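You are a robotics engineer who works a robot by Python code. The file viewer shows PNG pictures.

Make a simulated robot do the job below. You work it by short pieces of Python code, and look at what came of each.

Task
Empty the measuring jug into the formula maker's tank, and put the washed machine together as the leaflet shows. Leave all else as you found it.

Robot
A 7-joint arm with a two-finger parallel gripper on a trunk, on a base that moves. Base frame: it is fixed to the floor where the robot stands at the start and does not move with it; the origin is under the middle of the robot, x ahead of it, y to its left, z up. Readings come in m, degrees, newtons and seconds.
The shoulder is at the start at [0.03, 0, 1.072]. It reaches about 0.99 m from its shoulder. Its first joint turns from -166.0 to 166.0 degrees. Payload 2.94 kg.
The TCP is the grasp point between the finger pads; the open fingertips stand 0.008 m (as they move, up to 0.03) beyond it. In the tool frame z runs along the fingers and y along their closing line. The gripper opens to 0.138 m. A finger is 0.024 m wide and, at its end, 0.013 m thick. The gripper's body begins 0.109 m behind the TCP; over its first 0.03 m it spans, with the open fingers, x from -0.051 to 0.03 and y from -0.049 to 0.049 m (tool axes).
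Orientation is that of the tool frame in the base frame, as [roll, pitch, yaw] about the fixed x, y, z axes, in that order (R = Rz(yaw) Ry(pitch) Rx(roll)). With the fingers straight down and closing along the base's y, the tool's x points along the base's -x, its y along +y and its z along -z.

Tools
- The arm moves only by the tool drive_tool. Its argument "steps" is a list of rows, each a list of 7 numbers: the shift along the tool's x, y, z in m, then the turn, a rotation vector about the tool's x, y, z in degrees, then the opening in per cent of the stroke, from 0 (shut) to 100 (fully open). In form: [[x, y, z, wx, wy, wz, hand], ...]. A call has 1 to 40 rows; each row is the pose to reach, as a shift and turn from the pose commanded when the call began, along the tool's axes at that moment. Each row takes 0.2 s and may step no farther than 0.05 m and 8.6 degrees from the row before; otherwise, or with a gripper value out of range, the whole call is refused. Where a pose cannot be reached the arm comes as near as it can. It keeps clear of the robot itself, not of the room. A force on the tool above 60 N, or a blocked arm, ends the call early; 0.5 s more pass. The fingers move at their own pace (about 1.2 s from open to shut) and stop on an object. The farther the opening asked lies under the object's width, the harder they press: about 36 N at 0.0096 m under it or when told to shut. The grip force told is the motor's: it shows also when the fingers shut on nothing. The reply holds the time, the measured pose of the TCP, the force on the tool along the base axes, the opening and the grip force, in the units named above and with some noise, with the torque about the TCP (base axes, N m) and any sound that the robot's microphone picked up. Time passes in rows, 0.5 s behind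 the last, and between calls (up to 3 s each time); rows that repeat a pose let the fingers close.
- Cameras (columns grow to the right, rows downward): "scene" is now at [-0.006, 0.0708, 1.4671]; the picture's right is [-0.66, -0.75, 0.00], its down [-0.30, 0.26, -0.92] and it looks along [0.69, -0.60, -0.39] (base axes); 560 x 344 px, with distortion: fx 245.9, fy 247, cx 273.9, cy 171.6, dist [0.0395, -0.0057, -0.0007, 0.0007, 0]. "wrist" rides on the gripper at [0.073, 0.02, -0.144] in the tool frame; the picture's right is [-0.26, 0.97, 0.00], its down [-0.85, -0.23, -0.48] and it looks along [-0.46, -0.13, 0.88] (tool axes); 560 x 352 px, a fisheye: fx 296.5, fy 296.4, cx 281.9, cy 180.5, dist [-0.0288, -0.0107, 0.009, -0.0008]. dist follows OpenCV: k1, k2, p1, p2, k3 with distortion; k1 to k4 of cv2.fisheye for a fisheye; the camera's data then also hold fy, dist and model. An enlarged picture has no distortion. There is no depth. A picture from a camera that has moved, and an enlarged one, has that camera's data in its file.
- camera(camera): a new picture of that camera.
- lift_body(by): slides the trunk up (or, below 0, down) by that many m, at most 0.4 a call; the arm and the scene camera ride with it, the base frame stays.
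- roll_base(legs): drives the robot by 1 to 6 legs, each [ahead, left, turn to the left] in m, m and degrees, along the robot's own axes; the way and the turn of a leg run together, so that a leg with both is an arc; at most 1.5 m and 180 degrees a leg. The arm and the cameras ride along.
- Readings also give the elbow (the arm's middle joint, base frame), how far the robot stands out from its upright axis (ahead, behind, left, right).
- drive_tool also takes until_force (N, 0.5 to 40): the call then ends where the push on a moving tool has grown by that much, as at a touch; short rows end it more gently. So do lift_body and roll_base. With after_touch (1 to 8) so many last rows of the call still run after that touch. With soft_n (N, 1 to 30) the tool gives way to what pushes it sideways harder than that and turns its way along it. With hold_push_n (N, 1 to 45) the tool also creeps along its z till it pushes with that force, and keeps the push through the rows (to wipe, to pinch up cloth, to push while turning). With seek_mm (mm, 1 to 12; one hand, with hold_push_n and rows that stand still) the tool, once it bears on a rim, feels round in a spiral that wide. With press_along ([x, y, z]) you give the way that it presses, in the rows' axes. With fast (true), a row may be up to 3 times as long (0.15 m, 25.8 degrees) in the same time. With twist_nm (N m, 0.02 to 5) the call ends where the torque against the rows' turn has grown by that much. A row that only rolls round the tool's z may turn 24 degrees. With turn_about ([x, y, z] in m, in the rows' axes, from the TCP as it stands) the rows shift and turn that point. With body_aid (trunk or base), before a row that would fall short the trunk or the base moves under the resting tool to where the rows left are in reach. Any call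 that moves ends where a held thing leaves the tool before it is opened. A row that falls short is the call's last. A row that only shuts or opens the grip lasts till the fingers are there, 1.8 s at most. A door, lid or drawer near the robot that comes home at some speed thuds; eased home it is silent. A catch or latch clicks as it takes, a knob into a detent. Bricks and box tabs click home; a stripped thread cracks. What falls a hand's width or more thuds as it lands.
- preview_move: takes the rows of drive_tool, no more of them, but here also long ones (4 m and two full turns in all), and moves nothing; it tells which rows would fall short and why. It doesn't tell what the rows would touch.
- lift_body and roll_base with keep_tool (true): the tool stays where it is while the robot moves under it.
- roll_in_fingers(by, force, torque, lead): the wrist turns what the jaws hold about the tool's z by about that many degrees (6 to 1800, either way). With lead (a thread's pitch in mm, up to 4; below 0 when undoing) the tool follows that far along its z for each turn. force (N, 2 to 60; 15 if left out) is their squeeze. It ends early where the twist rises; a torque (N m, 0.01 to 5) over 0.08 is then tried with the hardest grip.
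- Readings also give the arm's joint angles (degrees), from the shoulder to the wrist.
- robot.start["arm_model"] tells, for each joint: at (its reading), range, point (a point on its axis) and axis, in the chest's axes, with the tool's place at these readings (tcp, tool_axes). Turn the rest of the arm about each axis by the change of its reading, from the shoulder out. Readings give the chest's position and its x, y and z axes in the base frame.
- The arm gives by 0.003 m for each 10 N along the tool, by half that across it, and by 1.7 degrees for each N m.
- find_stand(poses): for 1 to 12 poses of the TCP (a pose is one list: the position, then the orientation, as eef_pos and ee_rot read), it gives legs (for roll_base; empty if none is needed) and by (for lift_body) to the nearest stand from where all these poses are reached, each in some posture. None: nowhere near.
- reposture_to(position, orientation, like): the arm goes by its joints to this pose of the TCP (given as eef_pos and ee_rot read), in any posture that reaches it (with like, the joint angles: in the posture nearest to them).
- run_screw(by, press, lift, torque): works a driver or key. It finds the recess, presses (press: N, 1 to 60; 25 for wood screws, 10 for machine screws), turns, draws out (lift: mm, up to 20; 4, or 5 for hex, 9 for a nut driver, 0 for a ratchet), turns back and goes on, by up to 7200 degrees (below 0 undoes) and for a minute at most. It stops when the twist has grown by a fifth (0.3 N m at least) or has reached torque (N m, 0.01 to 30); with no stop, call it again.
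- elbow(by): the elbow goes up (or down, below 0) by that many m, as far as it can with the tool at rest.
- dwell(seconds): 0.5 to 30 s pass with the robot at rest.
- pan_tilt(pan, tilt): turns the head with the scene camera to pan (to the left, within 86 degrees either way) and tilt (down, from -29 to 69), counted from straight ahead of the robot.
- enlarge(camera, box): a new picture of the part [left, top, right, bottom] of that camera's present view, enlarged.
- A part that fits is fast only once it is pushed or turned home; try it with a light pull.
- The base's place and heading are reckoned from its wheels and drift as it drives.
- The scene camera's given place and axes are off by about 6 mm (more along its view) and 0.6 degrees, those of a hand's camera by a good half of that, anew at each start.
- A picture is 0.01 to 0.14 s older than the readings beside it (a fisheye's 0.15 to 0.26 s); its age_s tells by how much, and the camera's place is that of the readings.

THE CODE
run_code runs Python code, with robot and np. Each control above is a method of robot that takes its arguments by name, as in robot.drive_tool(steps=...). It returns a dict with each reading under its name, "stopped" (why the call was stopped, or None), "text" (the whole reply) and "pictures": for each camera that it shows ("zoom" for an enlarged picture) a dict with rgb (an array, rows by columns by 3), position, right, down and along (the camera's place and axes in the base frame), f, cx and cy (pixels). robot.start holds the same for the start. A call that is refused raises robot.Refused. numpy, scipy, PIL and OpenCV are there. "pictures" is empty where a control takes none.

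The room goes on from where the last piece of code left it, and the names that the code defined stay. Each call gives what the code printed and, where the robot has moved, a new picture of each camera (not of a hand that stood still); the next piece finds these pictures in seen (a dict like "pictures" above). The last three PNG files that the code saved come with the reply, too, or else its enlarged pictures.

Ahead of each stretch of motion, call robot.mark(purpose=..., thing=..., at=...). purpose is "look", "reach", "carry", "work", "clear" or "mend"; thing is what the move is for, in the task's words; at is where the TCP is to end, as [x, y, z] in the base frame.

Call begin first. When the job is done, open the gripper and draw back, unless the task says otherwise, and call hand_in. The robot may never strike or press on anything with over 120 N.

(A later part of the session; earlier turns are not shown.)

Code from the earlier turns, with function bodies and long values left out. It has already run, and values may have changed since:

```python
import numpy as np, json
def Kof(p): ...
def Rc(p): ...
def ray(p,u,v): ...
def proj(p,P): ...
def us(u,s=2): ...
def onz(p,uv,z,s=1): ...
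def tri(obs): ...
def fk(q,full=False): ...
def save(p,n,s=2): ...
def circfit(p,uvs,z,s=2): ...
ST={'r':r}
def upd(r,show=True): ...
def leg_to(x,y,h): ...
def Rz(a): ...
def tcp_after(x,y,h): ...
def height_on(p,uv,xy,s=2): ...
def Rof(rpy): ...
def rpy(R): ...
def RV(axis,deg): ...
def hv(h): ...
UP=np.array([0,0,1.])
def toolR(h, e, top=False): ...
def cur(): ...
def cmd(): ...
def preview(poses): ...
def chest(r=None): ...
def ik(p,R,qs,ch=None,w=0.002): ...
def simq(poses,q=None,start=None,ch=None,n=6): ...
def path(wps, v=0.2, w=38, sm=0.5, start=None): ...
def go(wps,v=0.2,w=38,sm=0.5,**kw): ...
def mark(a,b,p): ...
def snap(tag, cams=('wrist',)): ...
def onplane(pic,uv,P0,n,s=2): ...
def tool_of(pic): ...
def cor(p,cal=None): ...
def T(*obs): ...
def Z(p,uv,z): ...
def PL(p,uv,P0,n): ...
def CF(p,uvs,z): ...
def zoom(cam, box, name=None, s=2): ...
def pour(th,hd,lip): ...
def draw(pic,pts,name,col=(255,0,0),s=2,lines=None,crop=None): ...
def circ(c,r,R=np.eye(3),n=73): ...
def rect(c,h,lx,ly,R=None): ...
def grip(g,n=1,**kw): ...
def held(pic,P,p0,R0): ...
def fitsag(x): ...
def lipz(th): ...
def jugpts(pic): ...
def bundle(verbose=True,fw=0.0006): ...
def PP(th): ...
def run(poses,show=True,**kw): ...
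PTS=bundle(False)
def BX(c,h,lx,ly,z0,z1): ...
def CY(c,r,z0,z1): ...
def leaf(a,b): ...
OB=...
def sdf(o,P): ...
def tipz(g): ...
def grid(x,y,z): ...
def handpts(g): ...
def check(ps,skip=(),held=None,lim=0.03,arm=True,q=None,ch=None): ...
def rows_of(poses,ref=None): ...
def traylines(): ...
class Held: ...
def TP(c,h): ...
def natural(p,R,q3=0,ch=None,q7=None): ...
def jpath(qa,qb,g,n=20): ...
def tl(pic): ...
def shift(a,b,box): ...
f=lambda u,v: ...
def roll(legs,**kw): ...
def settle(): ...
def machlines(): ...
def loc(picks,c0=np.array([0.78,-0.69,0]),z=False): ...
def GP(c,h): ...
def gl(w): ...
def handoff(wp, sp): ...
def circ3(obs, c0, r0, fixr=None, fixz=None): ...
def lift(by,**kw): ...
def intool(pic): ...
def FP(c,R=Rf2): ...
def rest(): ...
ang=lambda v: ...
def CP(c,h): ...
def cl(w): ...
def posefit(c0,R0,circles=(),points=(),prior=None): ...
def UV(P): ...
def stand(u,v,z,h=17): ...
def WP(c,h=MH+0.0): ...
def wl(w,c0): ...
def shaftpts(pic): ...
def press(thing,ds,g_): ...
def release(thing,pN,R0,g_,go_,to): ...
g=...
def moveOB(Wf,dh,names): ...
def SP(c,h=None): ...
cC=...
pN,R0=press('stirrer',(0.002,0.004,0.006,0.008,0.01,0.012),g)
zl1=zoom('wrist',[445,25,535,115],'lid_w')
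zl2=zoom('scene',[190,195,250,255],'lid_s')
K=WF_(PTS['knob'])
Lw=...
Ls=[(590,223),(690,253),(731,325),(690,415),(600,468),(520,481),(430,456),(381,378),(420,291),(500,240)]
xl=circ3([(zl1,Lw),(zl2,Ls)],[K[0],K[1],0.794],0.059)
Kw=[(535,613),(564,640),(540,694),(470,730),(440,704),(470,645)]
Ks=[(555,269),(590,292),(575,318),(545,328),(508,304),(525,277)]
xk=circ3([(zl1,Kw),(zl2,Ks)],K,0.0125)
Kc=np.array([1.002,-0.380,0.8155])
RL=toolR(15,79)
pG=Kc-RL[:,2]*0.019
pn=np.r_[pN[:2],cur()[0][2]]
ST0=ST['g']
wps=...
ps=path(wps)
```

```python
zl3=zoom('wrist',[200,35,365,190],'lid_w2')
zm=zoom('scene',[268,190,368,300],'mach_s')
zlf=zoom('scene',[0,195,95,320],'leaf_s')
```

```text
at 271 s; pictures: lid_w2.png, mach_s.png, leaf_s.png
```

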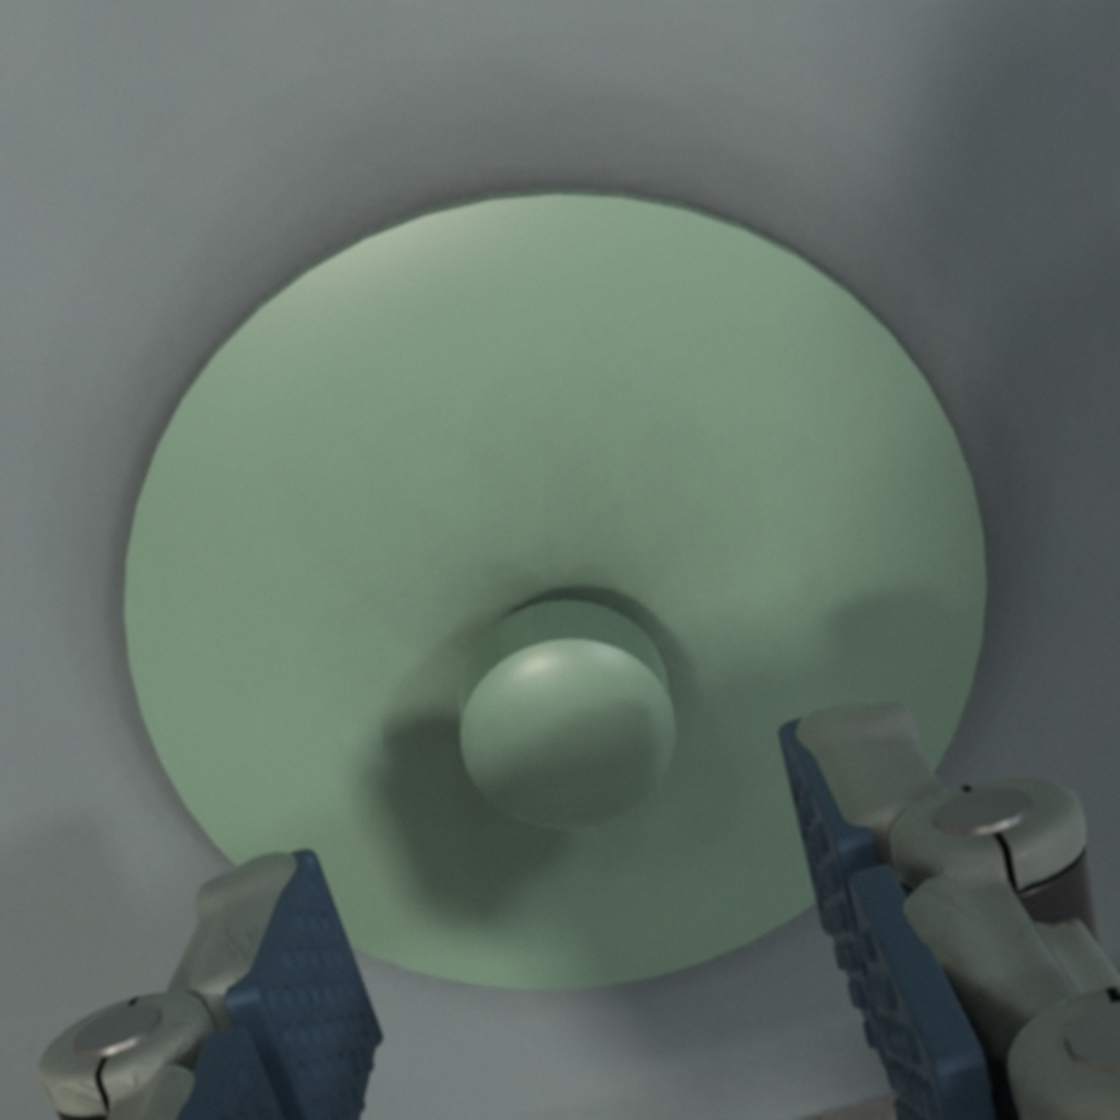

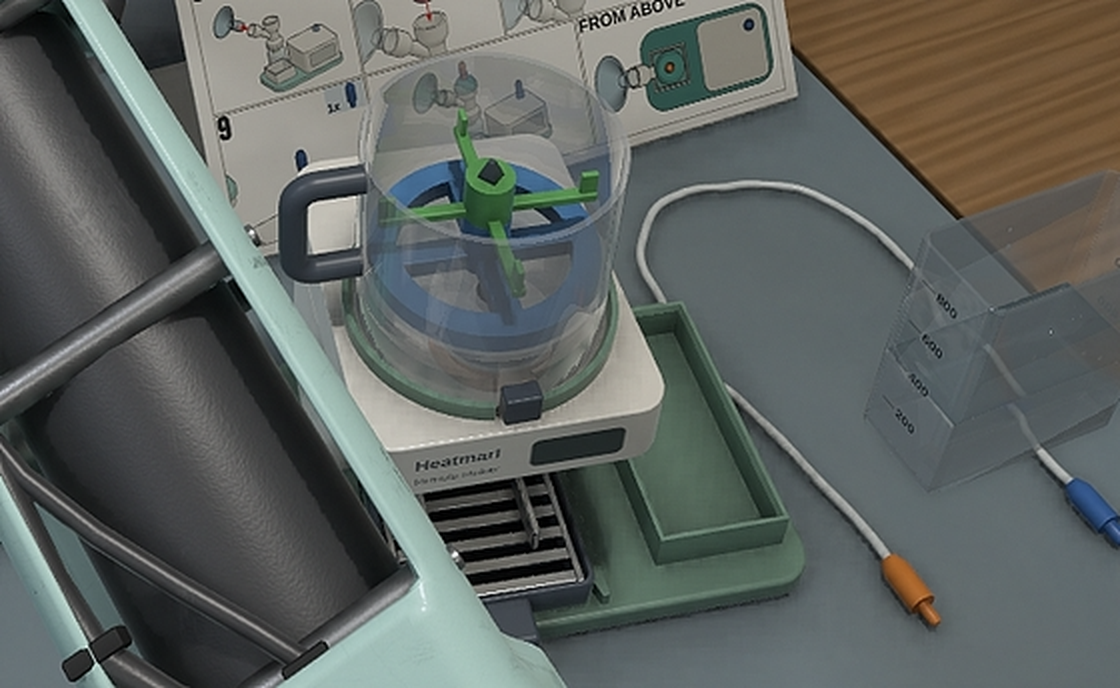

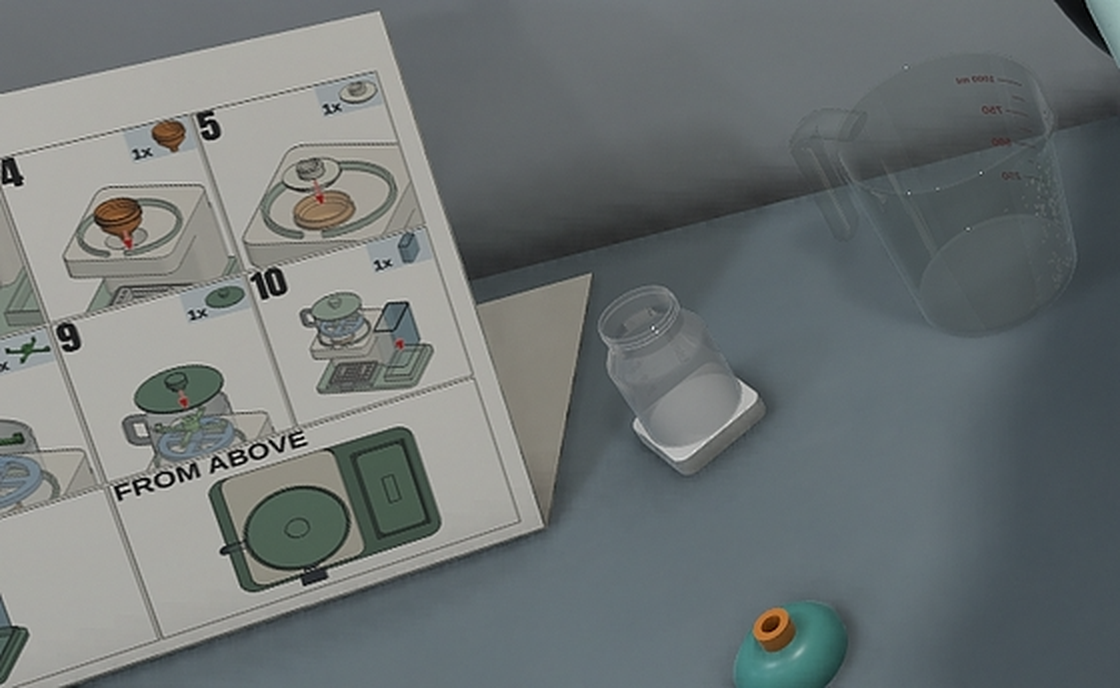

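```python
Lw3=[(570,195),(750,232),(890,335),(986,580),(955,735),(720,955),(550,990),(400,970),(200,825),(125,600),(180,405),(365,240)]
Kw3=[(570,639),(650,670),(676,732),(640,805),(565,829),(490,800),(461,733),(495,665)]
xl=circ3([(zl1,Lw),(zl2,Ls),(zl3,Lw3)],xl[:3],0.059)
xl3=circ3([(zl3,Lw3)],xl[:3],0.059,fixr=xl[3])
xk=circ3([(zl1,Kw),(zl2,Ks),(zl3,Kw3)],xk[:3],0.0135)
xk3=circ3([(zl3,Kw3)],xk[:3],0.0135,fixz=xl3[2]+xk[2]-xl[2])
print(tool_of(zl3)[0],cur()[0])
```

```text
circ [ 1.0064 -0.3775  0.7926  0.0595] max mm 1.41
circ [ 1.007  -0.3769  0.792   0.0595] max mm 0.41
circ [ 1.0064 -0.3775  0.8161  0.0139] max mm 1.58
circ [ 1.007  -0.3769  0.8156  0.0139] max mm 0.19
[ 0.9974 -0.3799  0.8852] [ 0.9965 -0.3806  0.8846]
at 271 s; pictures: none, as the robot has not moved
```

```python
Kc=np.array([1.007,-0.3769,0.810]);pG=Kc-RL[:,2]*0.0185
mark('reach','round lid',pG)
go([(pG,RL,0.044,0.08)],sm=0.3)
g=0.014;grip(g,1)
zl4=zoom('wrist',[180,50,390,260],'lid_w3')
```

```text
t 272.7 pos [ 1.0002 -0.3775  0.829 ] rot [-179.7, 11.1, -165.0] F [-0.1, -0.6, 0.5] T [-0.02, -0.01, 0.01] open 0.0459 grip 0.1
  q [-16.9, 64.6, -22.7, 65.8, 26.4, 43.2, -5.4] elbow [0.6521, -0.4596, 1.2762] base [0.3437, -0.6557, 19.0] chest z 1.1501 stopped None
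  >> joints allow a turn about the tool's z of: [190.0, -210.0]
  rows 5 off mm [-3.4  0.3  0.8] deg [-0.26 -0.17 -0.06]
t 273.4 pos [ 1.0002 -0.3775  0.829 ] rot [-179.7, 11.1, -165.0] F [-0.1, 0.7, -0.4] T [0.02, -0.01, 0.01] open 0.0279 grip 35.7
  q [-16.9, 64.6, -22.7, 65.8, 26.4, 43.2, -5.5] elbow [0.6521, -0.4596, 1.2762] base [0.3437, -0.6557, 19.0] chest z 1.1501 stopped None
  >> mean force: [0.59, 0.3, 0.02]
  >> joints allow a turn about the tool's z of: [190.0, -210.0]
  rows 1 off mm [-3.4  0.3  0.8] deg [-0.26 -0.17 -0.06]
at 273 s; pictures: scene, wrist, lid_w3.png
```

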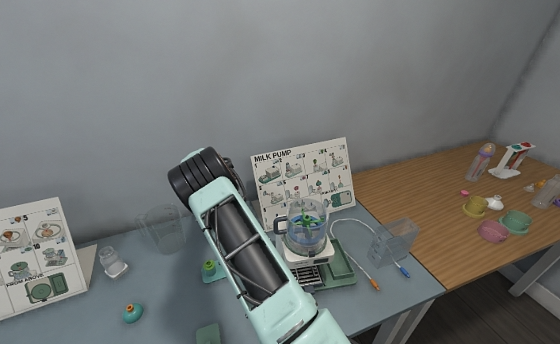

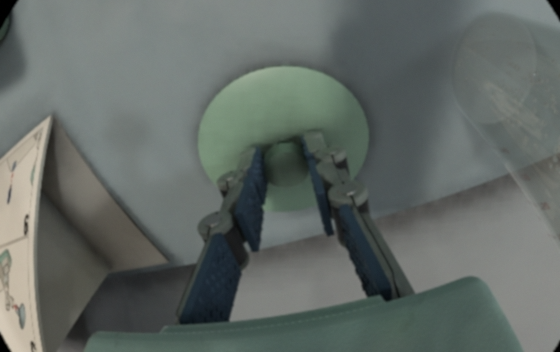

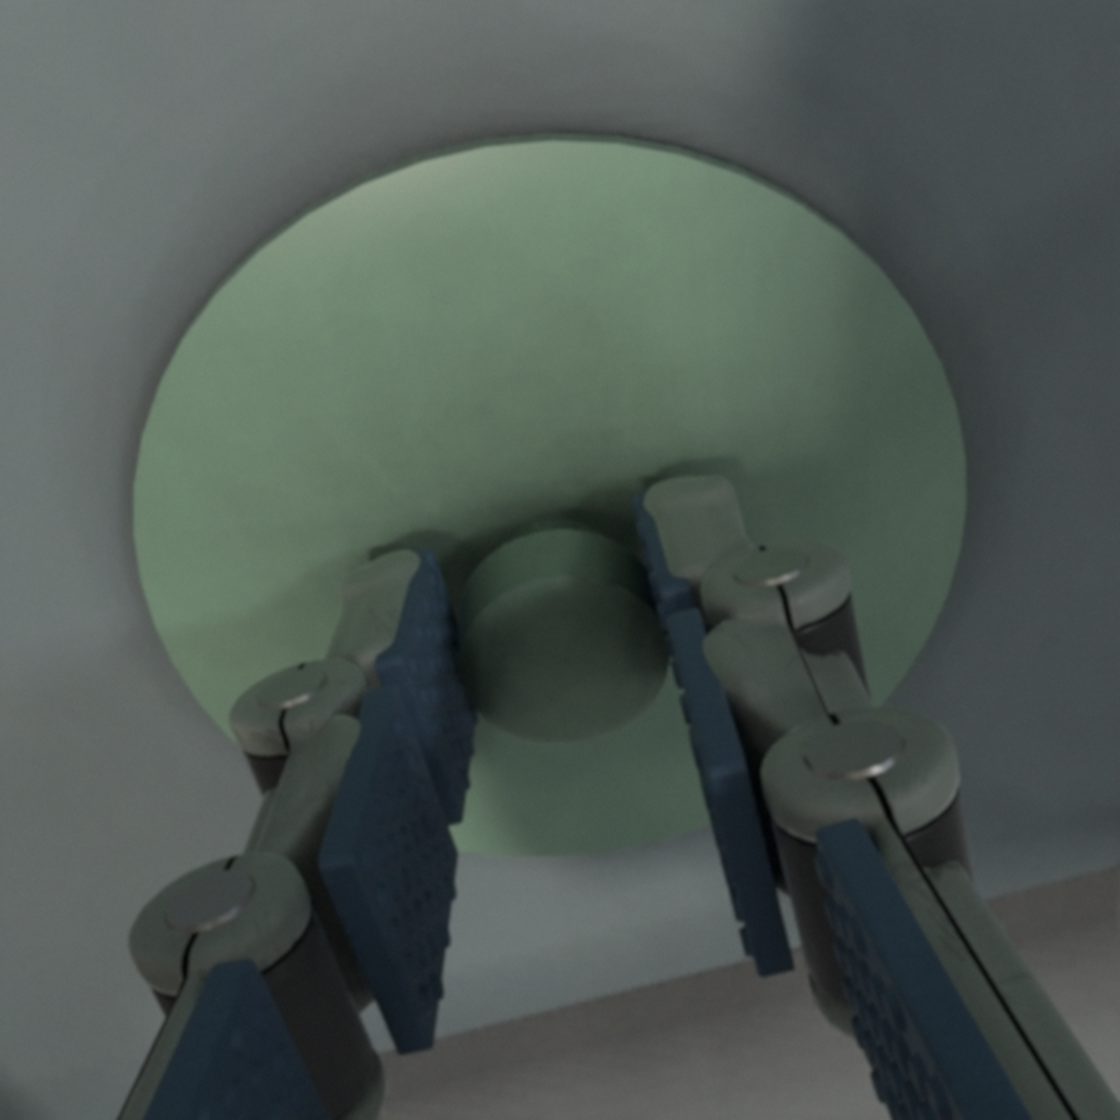

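```python
Lw4=[(555,140),(690,157),(810,213),(905,300),(966,465),(945,600),(890,695),(690,832),(540,856),(225,730),(160,640),(134,510),(165,375),(260,248),(420,161)]
Kw4=[(565,576),(640,602),(668,660),(640,712),(560,741),(490,717),(470,640),(500,597)]
xl4=circ3([(zl4,Lw4)],xl3[:3],0.0595,fixr=0.0595)
xk4=circ3([(zl4,Kw4)],xk3[:3],0.0139,fixz=xl4[2]+0.0235)
cL,RLd=posefit(xl4[:3],np.eye(3),circles=[(zl4,0,0.0595,Lw4),(zl4,0.0235,0.014,Kw4)])
HL=Held(xl4[:3],15,*tool_of(zl4))
LP=np.r_[circ([0,0,0],0.0595,n=25),circ([0,0,-0.012],0.054,n=25)]
zt1=zoom('scene',[355,210,430,285],'tank_s')
zs1=zoom('scene',[305,230,365,292],'seat_s')
```

```text
circ [ 1.0063 -0.3764  0.7905  0.0595] max mm 0.27
circ [ 1.0065 -0.3762  0.814   0.0135] max mm 0.26
pose [ 1.0063 -0.3763  0.7905] axis tilt deg [0.3265 0.0133] yaw -0.1 max mm 0.86
at 273 s; pictures: tank_s.png, seat_s.png
```

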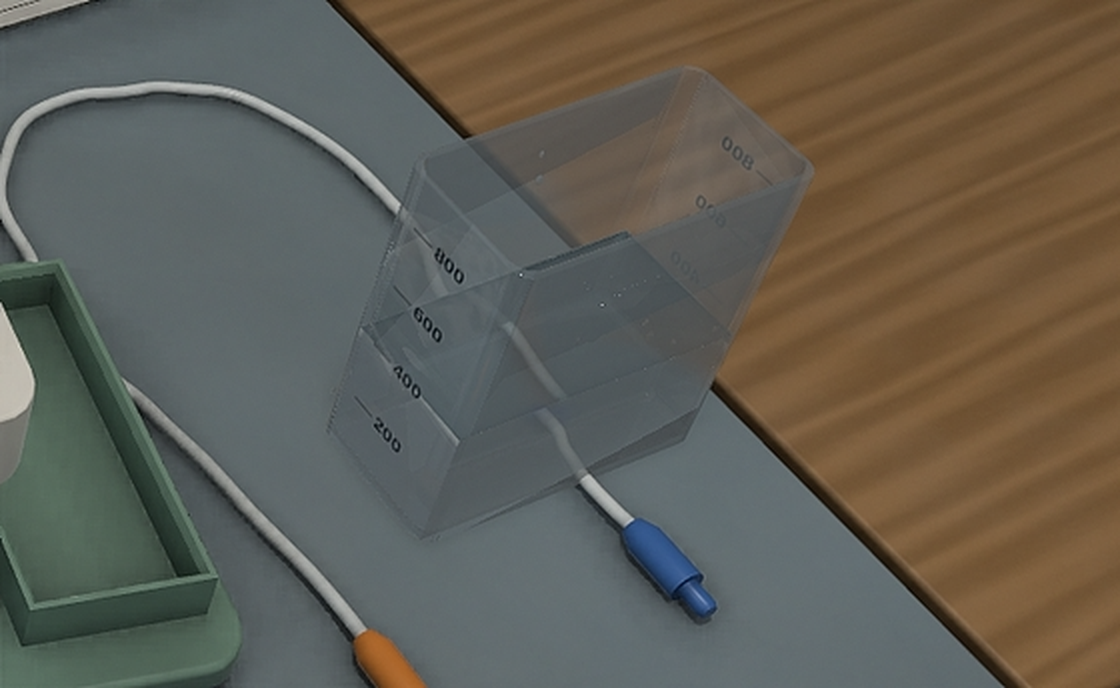

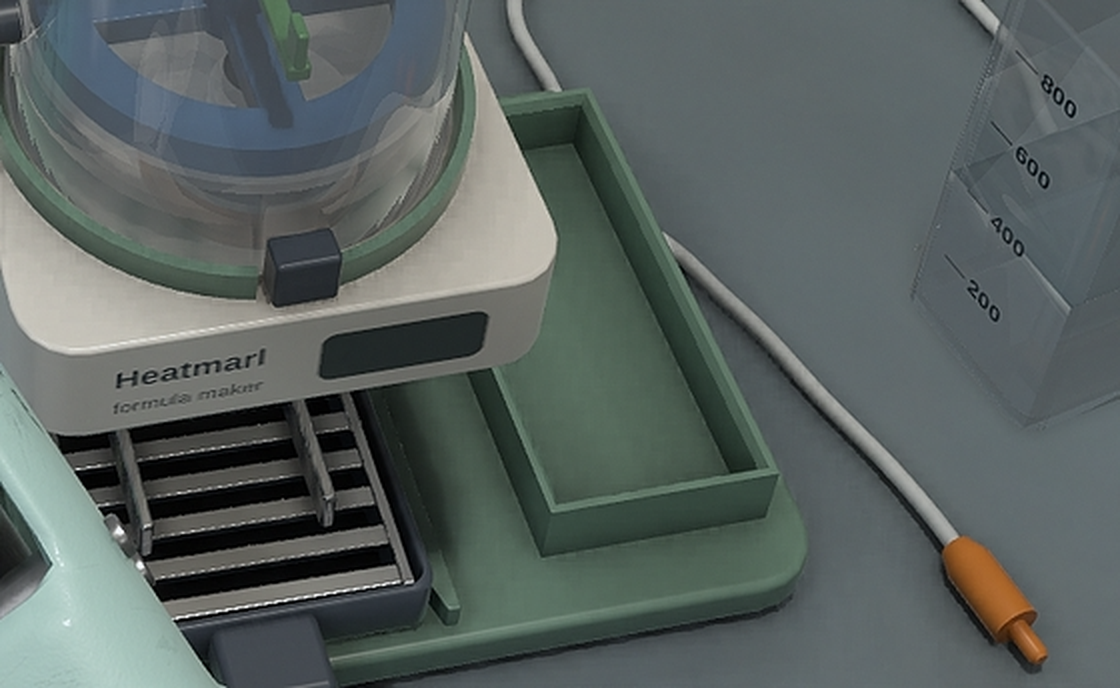

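```python
cC2=cC+np.array([0.0016,-0.0005,0.002])
p0,R0=cmd()
pH,RH=HL.tool(cC2+UP*0.134,-20)
pM,RM=HL.tool(np.array([0.93,-0.47,1.06]),3)
pM2,RM2=HL.tool(np.array([0.87,-0.56,1.115]),-10)
wps=[(p0+UP*0.06,R0,g,0.12),(pM,RM,g),(pM2,RM2,g),(pH+UP*0.025,RH,g),(pH,RH,g,0.08)]
ps=path(wps)
check(ps[3:],held=(0.028,HL.pts(LP)),lim=0.05)
```

```text
rows 17 near {'cont': (0.0186, 16), 'chandle': (0.0304, 16)}
  ik err 0.0 q end [-28.   0. -49. 115.  -4.  54.  21.] min [-30.  -1. -49.  68.  -5.  48.  -5.] max [-18.  58. -24. 115.  25.  61.  22.]
at 273 s; pictures: none, as the robot has not moved
```

```python
mark('carry','round lid',pH-UP*0.027)
run(ps)
rest();settle()
zl5=zoom('wrist',[165,25,405,255],'lid_w5')
cc=HL.at(*tool_of(zl5))
draw(zl5,None,'lid_w5d',lines=[circ(cC2+UP*0.104,0.0585),circ(cc[0],0.0595,cc[1])])
```

```text
t 277.9 pos [ 0.7873 -0.6735  1.1227] rot [-179.9, 11.2, 160.0] F [0.3, 1.0, -0.3] T [-0.03, 0.03, 0.03] open 0.0279 grip 35.9
  q [-28.4, 0.0, -48.8, 115.6, -4.5, 53.7, 20.8] elbow [0.4051, -0.6476, 1.508] base [0.3437, -0.6557, 19.0] chest z 1.1507 stopped None
  >> joints allow a turn about the tool's z of: [150.0, -190.0]
  rows 20 off mm [-0.1 -1.1 -1.3] deg [ 0.08 -0.23  0.1 ]
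at 278 s; pictures: scene, wrist, lid_w5.png, lid_w5d.png
```

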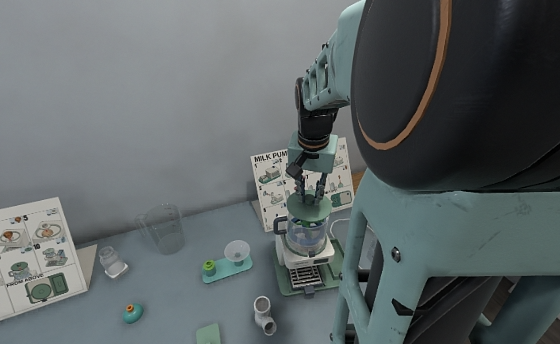

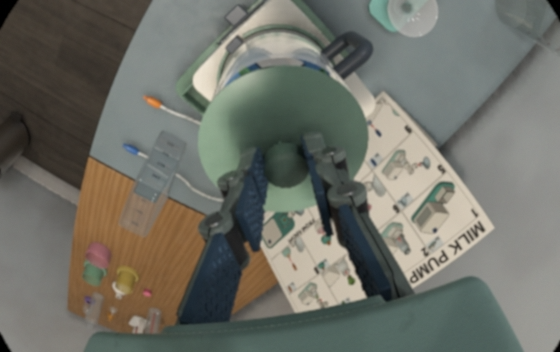

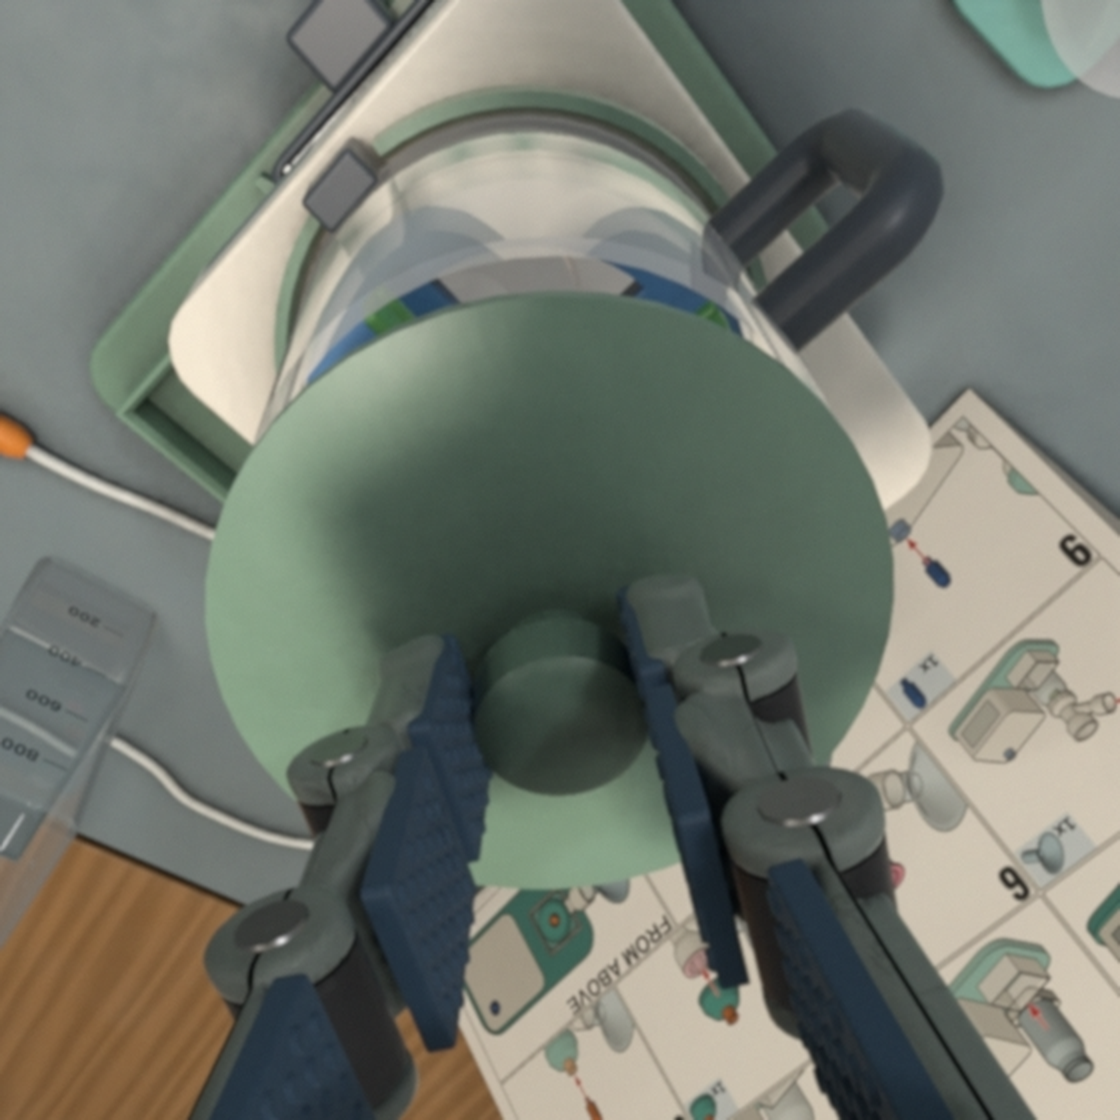

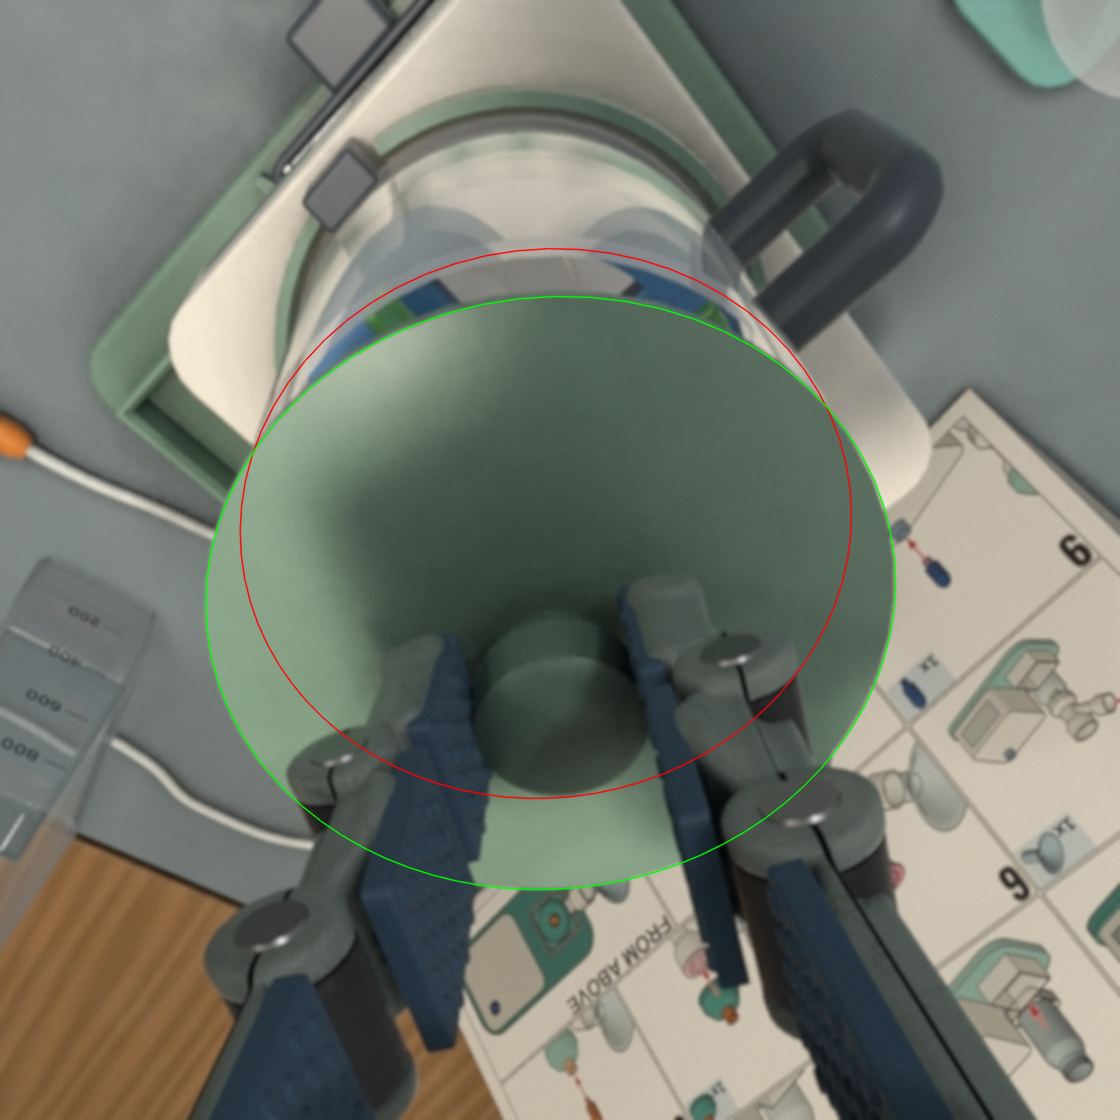

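```python
zl6=zoom('scene',[280,180,338,240],'lid_s6')
zl7=zoom('wrist',[205,10,355,120],'lid_w7')
print({k:np.round(v,4) for k,v in PTS.items()})
```

```text
{'knob': array([ 1.0058, -0.3938,  0.8141]), 'valve': array([ 0.8035, -0.3872,  0.8352]), '750': array([ 1.0017, -0.2235,  0.8777]), '500': array([ 1.0009, -0.2237,  0.8489]), 'disc': array([ 0.719 , -0.4081,  0.8038]), 'pump': array([ 0.6526, -0.5537,  0.8563]), 'nR': array([ 0.7231, -0.7035,  0.9592]), 'nL': array([ 0.7209, -0.6832,  0.9592]), 'lrail': array([ 0.7077, -0.6384,  0.7989]), 'rrail': array([ 0.7191, -0.7492,  0.7999]), 'sFL': array([ 0.7377, -0.7799,  0.8201]), 'sFR': array([ 0.7457, -0.8477,  0.8175]), 'bplug': array([ 0.7407, -1.0301,  0.787 ]), 'oplug': array([ 0.7041, -0.9128,  0.789 ]), 'st1': array([ 1.1427, -0.5173,  0.7839]), 'st2': array([0.9549, 0.0418, 0.7859]), 't8': array([ 0.7995, -0.9296,  0.9102]), 't2': array([ 0.7985, -0.9292,  0.8175]), 'nLb': array([ 0.7206, -0.6835,  0.9511]), 'dot': array([ 1.1025, -0.9395,  0.8351]), 'lc': array([ 1.0802, -0.9762,  0.7864]), 'f8': array([ 0.841 , -1.0543,  0.9096]), 'shaft': array([ 0.6663, -0.0209,  0.871 ]), 'sFLb': array([ 0.7374, -0.7794,  0.7987]), 'tip': array([ 0.7856, -0.6867,  1.043 ])}
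at 278 s; pictures: lid_s6.png, lid_w7.png
```

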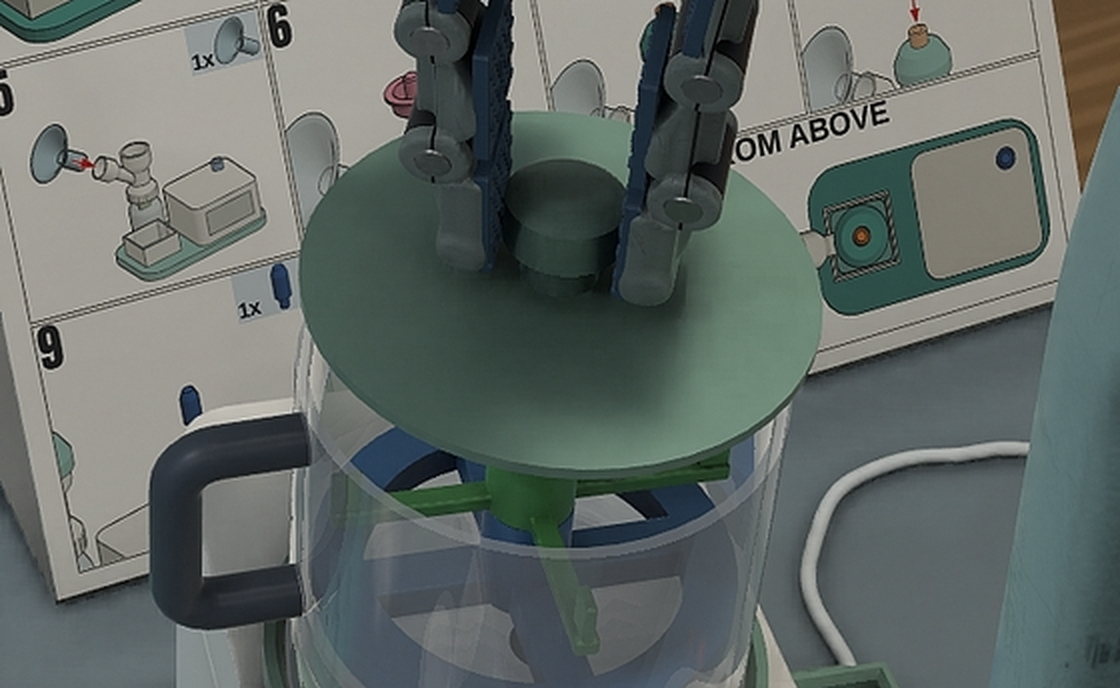

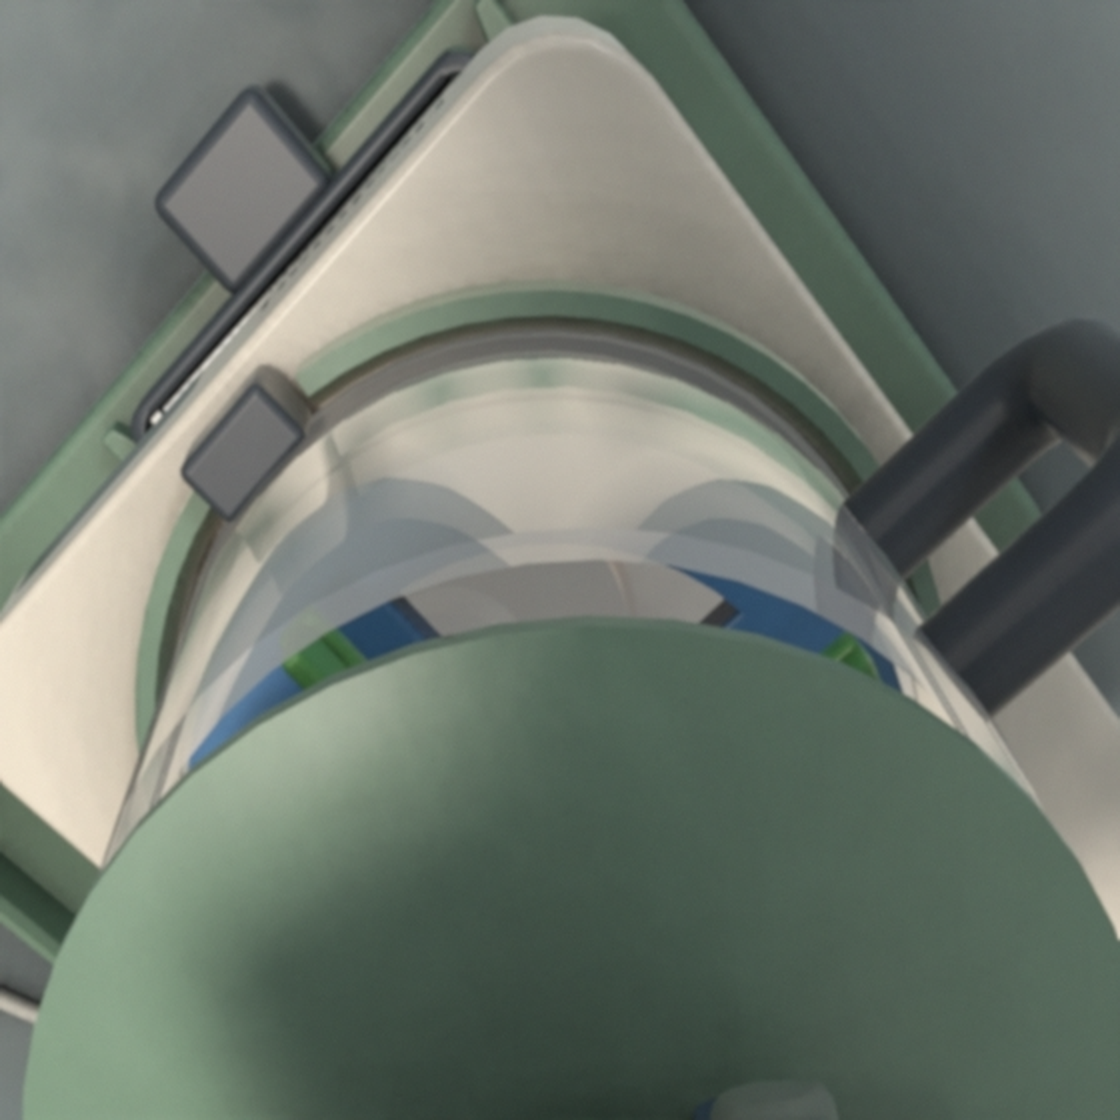

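```python
Ls6=[(300,265),(330,365),(430,445),(580,470),(720,440),(800,372),(822,305),(795,225),(560,112),(350,163)]
Ro6=[(293,390),(330,472),(420,535),(560,559),(700,528),(770,460),(792,400)]
Ro7=[(575,528),(430,547),(300,610),(720,548),(830,600),(135,800),(985,735)]
Ri7=[(575,560),(410,592),(300,648),(200,745),(690,570),(800,612)]
print('lid by hand',cc[0],np.degrees(cc[1][:2,2]))
a=circ3([(zl6,Ls6)],cc[0],0.0595,fixz=cc[0][2])
for dz in (0.027,0.029,0.031,0.033):
    b=circ3([(zl6,Ro6)],cC2+UP*0.104,0.0585,fixz=cc[0][2]-dz,fixr=0.0585*a[3]/0.0595)
    c=circ3([(zl7,Ro7)],cC2+UP*0.104,0.0585,fixz=cc[0][2]-dz,fixr=0.0585)
    d=circ3([(zl7,Ri7)],cC2+UP*0.104,0.0555,fixz=cc[0][2]-dz,fixr=0.0553)
    print(dz,'scene rim-lid',(b[:2]-a[:2])*1000,'wrist',(c[:2]-cc[0][:2])*1000,(d[:2]-cc[0][:2])*1000)
```

```text
lid by hand [ 0.7925 -0.6748  1.0831] [-0.2047 -0.0378]
circ [ 0.7954 -0.6759  1.0831  0.0603] max mm 1.59
circ [ 0.7935 -0.6728  1.0561  0.0592] max mm 1.41
circ [ 0.7911 -0.6741  1.0561  0.0585] max mm 1.37
circ [ 0.791  -0.6733  1.0561  0.0553] max mm 0.46
0.027 scene rim-lid [-1.9112  3.0742] wrist [-1.4176  0.6977] [-1.5612  1.561 ]
circ [ 0.7952 -0.6733  1.0541  0.0592] max mm 1.22
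circ [ 0.7915 -0.6743  1.0541  0.0585] max mm 1.23
circ [ 0.7913 -0.6736  1.0541  0.0553] max mm 0.38
0.029 scene rim-lid [-0.2109  2.6093] wrist [-1.0391  0.4818] [-1.206   1.2069]
circ [ 0.7968 -0.6738  1.0521  0.0592] max mm 1.0
circ [ 0.7919 -0.6745  1.0521  0.0585] max mm 1.06
circ [ 0.7918 -0.6738  1.0521  0.0553] max mm 0.36
0.031 scene rim-lid [1.4035 2.1246] wrist [-0.6377  0.2856] [-0.7469  0.9836]
circ [ 0.7985 -0.6742  1.0501  0.0592] max mm 0.95
circ [ 0.7923 -0.6747  1.0501  0.0585] max mm 0.82
circ [ 0.7921 -0.6742  1.0501  0.0553] max mm 0.24
0.033 scene rim-lid [3.0727 1.6675] wrist [-0.2031  0.1625] [-0.3826  0.593 ]
at 278 s; pictures: none, as the robot has not moved
```

```python
p0,R0=cmd();d=np.array([-0.0012,0.0016,0])
mark('carry','round lid',p0+d-UP*0.025)
go([(p0+d-UP*0.008,R0,g,0.022),(p0+d-UP*0.031,R0,g,0.02)],sm=0.2,until_force=6,soft_n=2)
print(HL.at(*cur())[0]-cc[0])
zl8=zoom('scene',[280,180,338,240],'lid_s8')
```

```text
t 280.5 pos [ 0.7849 -0.6718  1.1   ] rot [-179.9, 11.2, 160.0] F [-0.7, -0.4, 2.0] T [-0.05, 0.0, -0.02] open 0.0279 grip 36.2
  q [-27.8, 1.8, -48.7, 118.4, -3.0, 49.7, 19.9] elbow [0.413, -0.6379, 1.5096] base [0.3438, -0.6557, 19.0] chest z 1.1506 stopped stopped in row 9: the force on the tool changed by as much as was asked; the commanded pose now lies on the row's line, as far along as the tool got
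  >> joints allow a turn about the tool's z of: [150.0, -190.0]
  >> stopped in row 9: the force on the tool changed by as much as was asked; the commanded pose now lies on the row's line, as far along as the tool got
[-0.0022  0.0013 -0.0215]
at 281 s; pictures: scene, wrist, lid_s8.png
```

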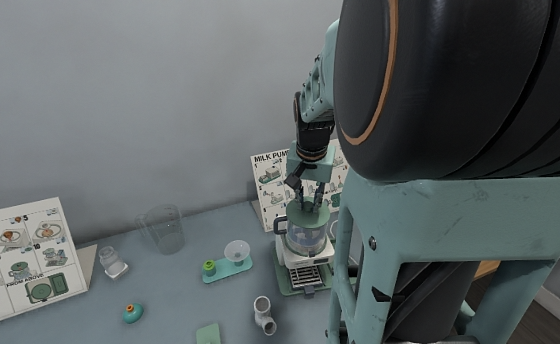

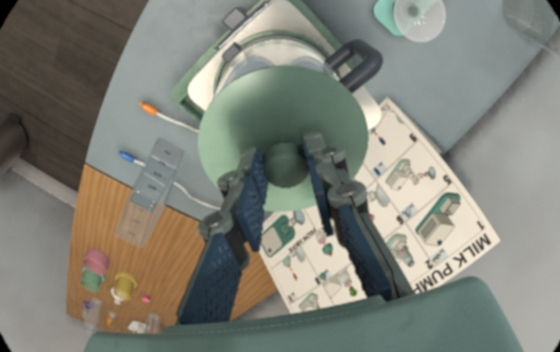

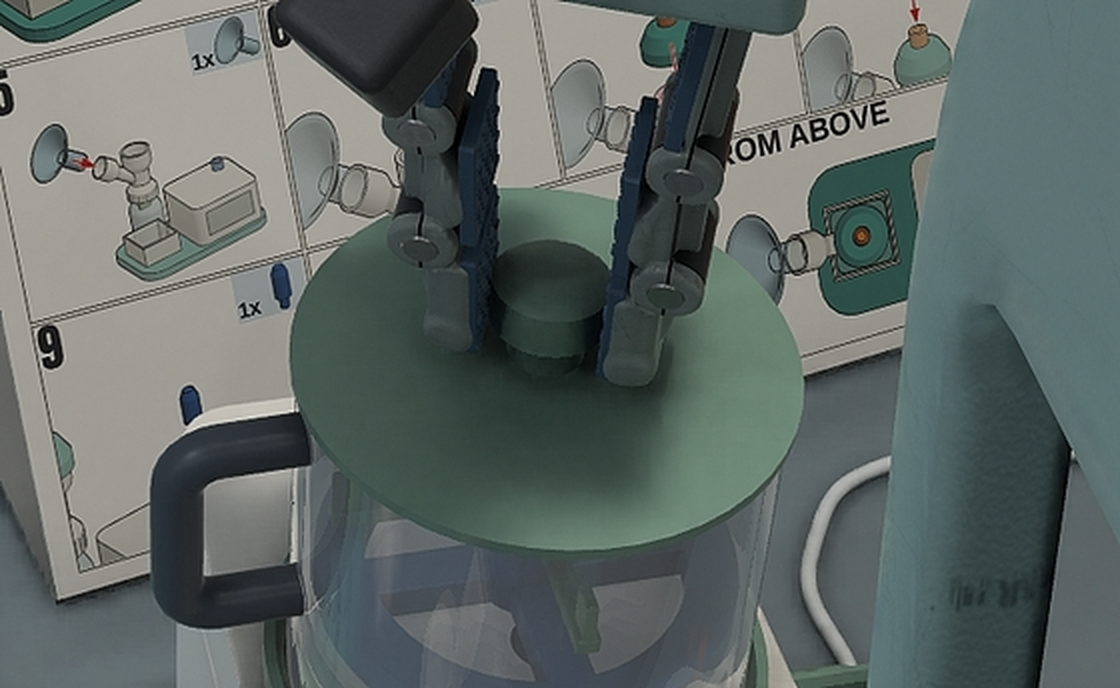

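```python
pN,R0=press('round lid',(0.002,0.004,0.006,0.008,0.01,0.011),g)
print(HL.at(*cur())[0]-cc[0])
zl9=zoom('scene',[280,180,338,240],'lid_s9')
zl10=zoom('wrist',[180,30,390,240],'lid_w10')
```

```text
t 281.8 pos [ 0.7844 -0.6721  1.0982] rot [-179.9, 11.7, 159.9] F [-4.8, 0.6, 21.3] T [-0.11, 0.04, 0.01] open 0.0279 grip 35.4
  q [-27.6, 2.2, -48.6, 118.6, -2.6, 49.1, 19.6] elbow [0.4158, -0.6397, 1.5118] base [0.3437, -0.6557, 19.0] chest z 1.1506 stopped None
  >> joints allow a turn about the tool's z of: [210.0, -190.0]
  >> heard: snap
  rows 6 off mm [-1.3 -0.9  9.8] deg [-0.01 -0.51 -0.1 ]
[-0.0024  0.0009 -0.0233]
at 282 s; pictures: scene, wrist, lid_s9.png, lid_w10.png
```

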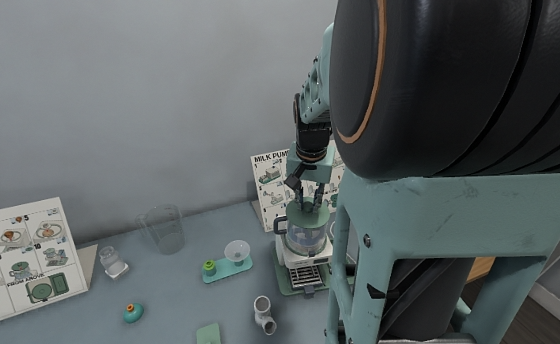

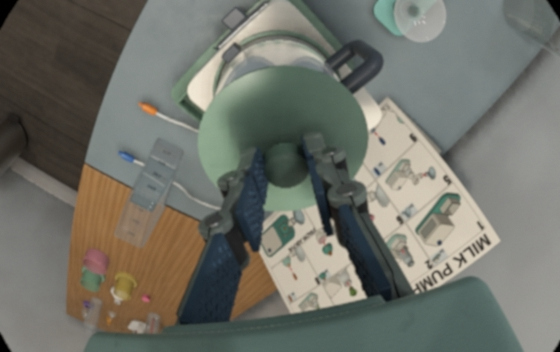

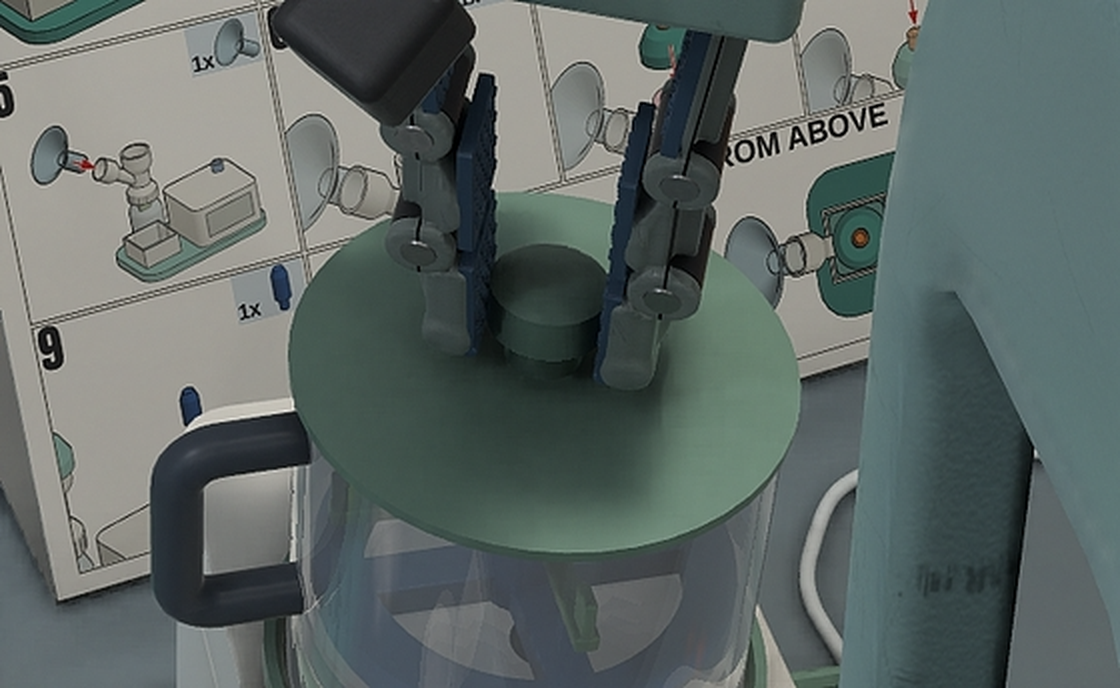

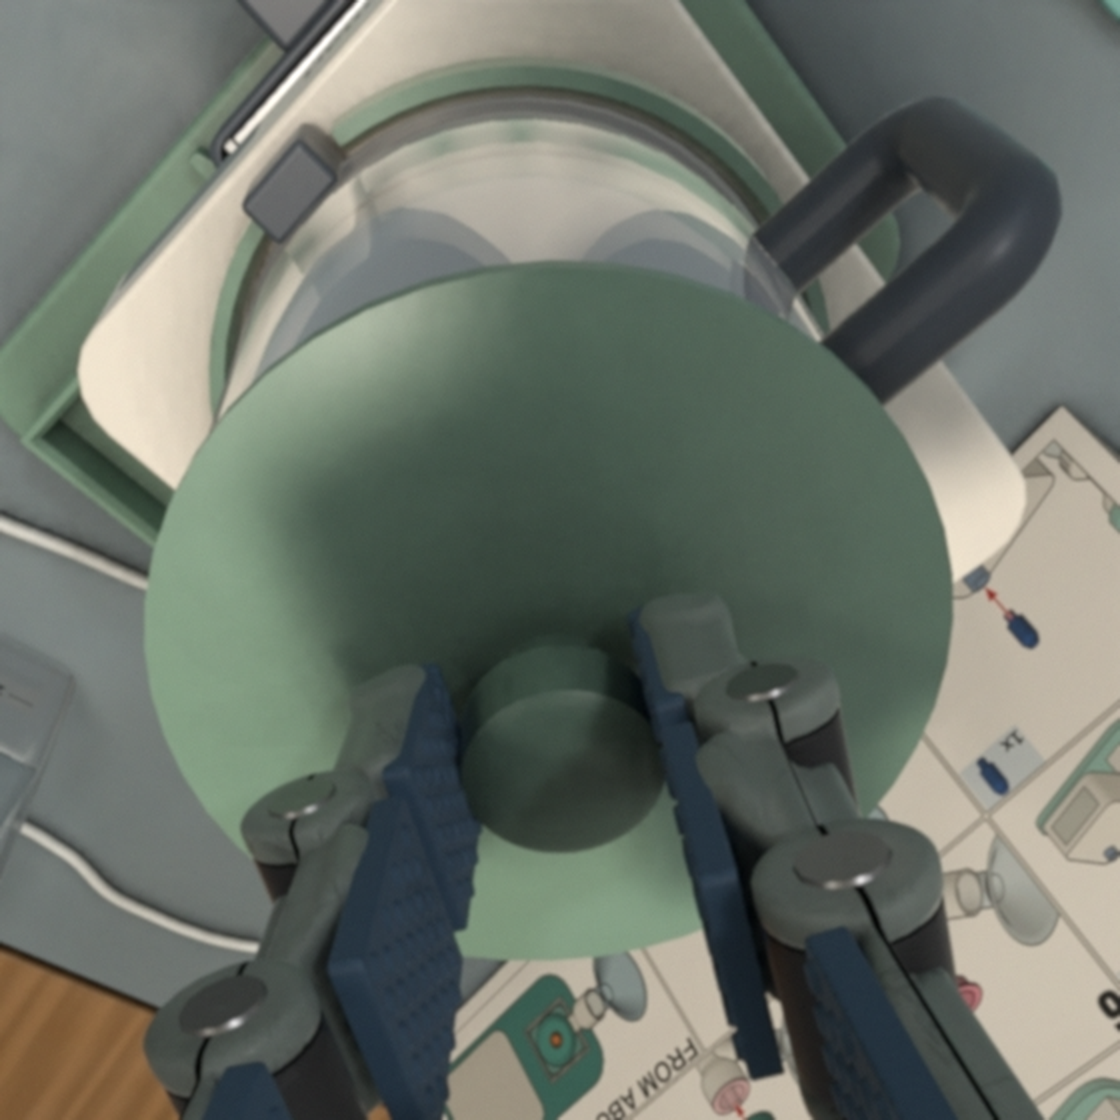

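```python
pn=np.r_[pN[:2]+[-0.0005,-0.0005],cur()[0][2]]
mark('work','round lid',pn+UP*0.003)
run([(pn-UP*0.004,R0,g),(pn+UP*0.001,R0,g),(pn+UP*0.004,R0,g),(pn+UP*0.004,R0,g),(pn+UP*0.004,R0,g)])
zl11=zoom('scene',[280,180,338,240],'lid_s11')
zt2=zoom('wrist',[100,125,230,255],'tank_w2')
```

```text
t 282.9 pos [ 0.7856 -0.672   1.1015] rot [180.0, 11.2, 160.0] F [0.7, -0.7, -2.4] T [-0.01, -0.01, 0.02] open 0.0279 grip 35.8
  q [-27.6, 1.5, -48.4, 118.3, -3.2, 50.0, 20.1] elbow [0.4145, -0.6384, 1.5095] base [0.3438, -0.6557, 19.0] chest z 1.1505 stopped None
  >> mean force: [0.3, 0.02, -2.37]
  >> joints allow a turn about the tool's z of: [150.0, -190.0]
  rows 5 off mm [ 0.4 -0.3 -0.7] deg [ 0.25 -0.07  0.02]
at 283 s; pictures: scene, wrist, lid_s11.png, tank_w2.png
```

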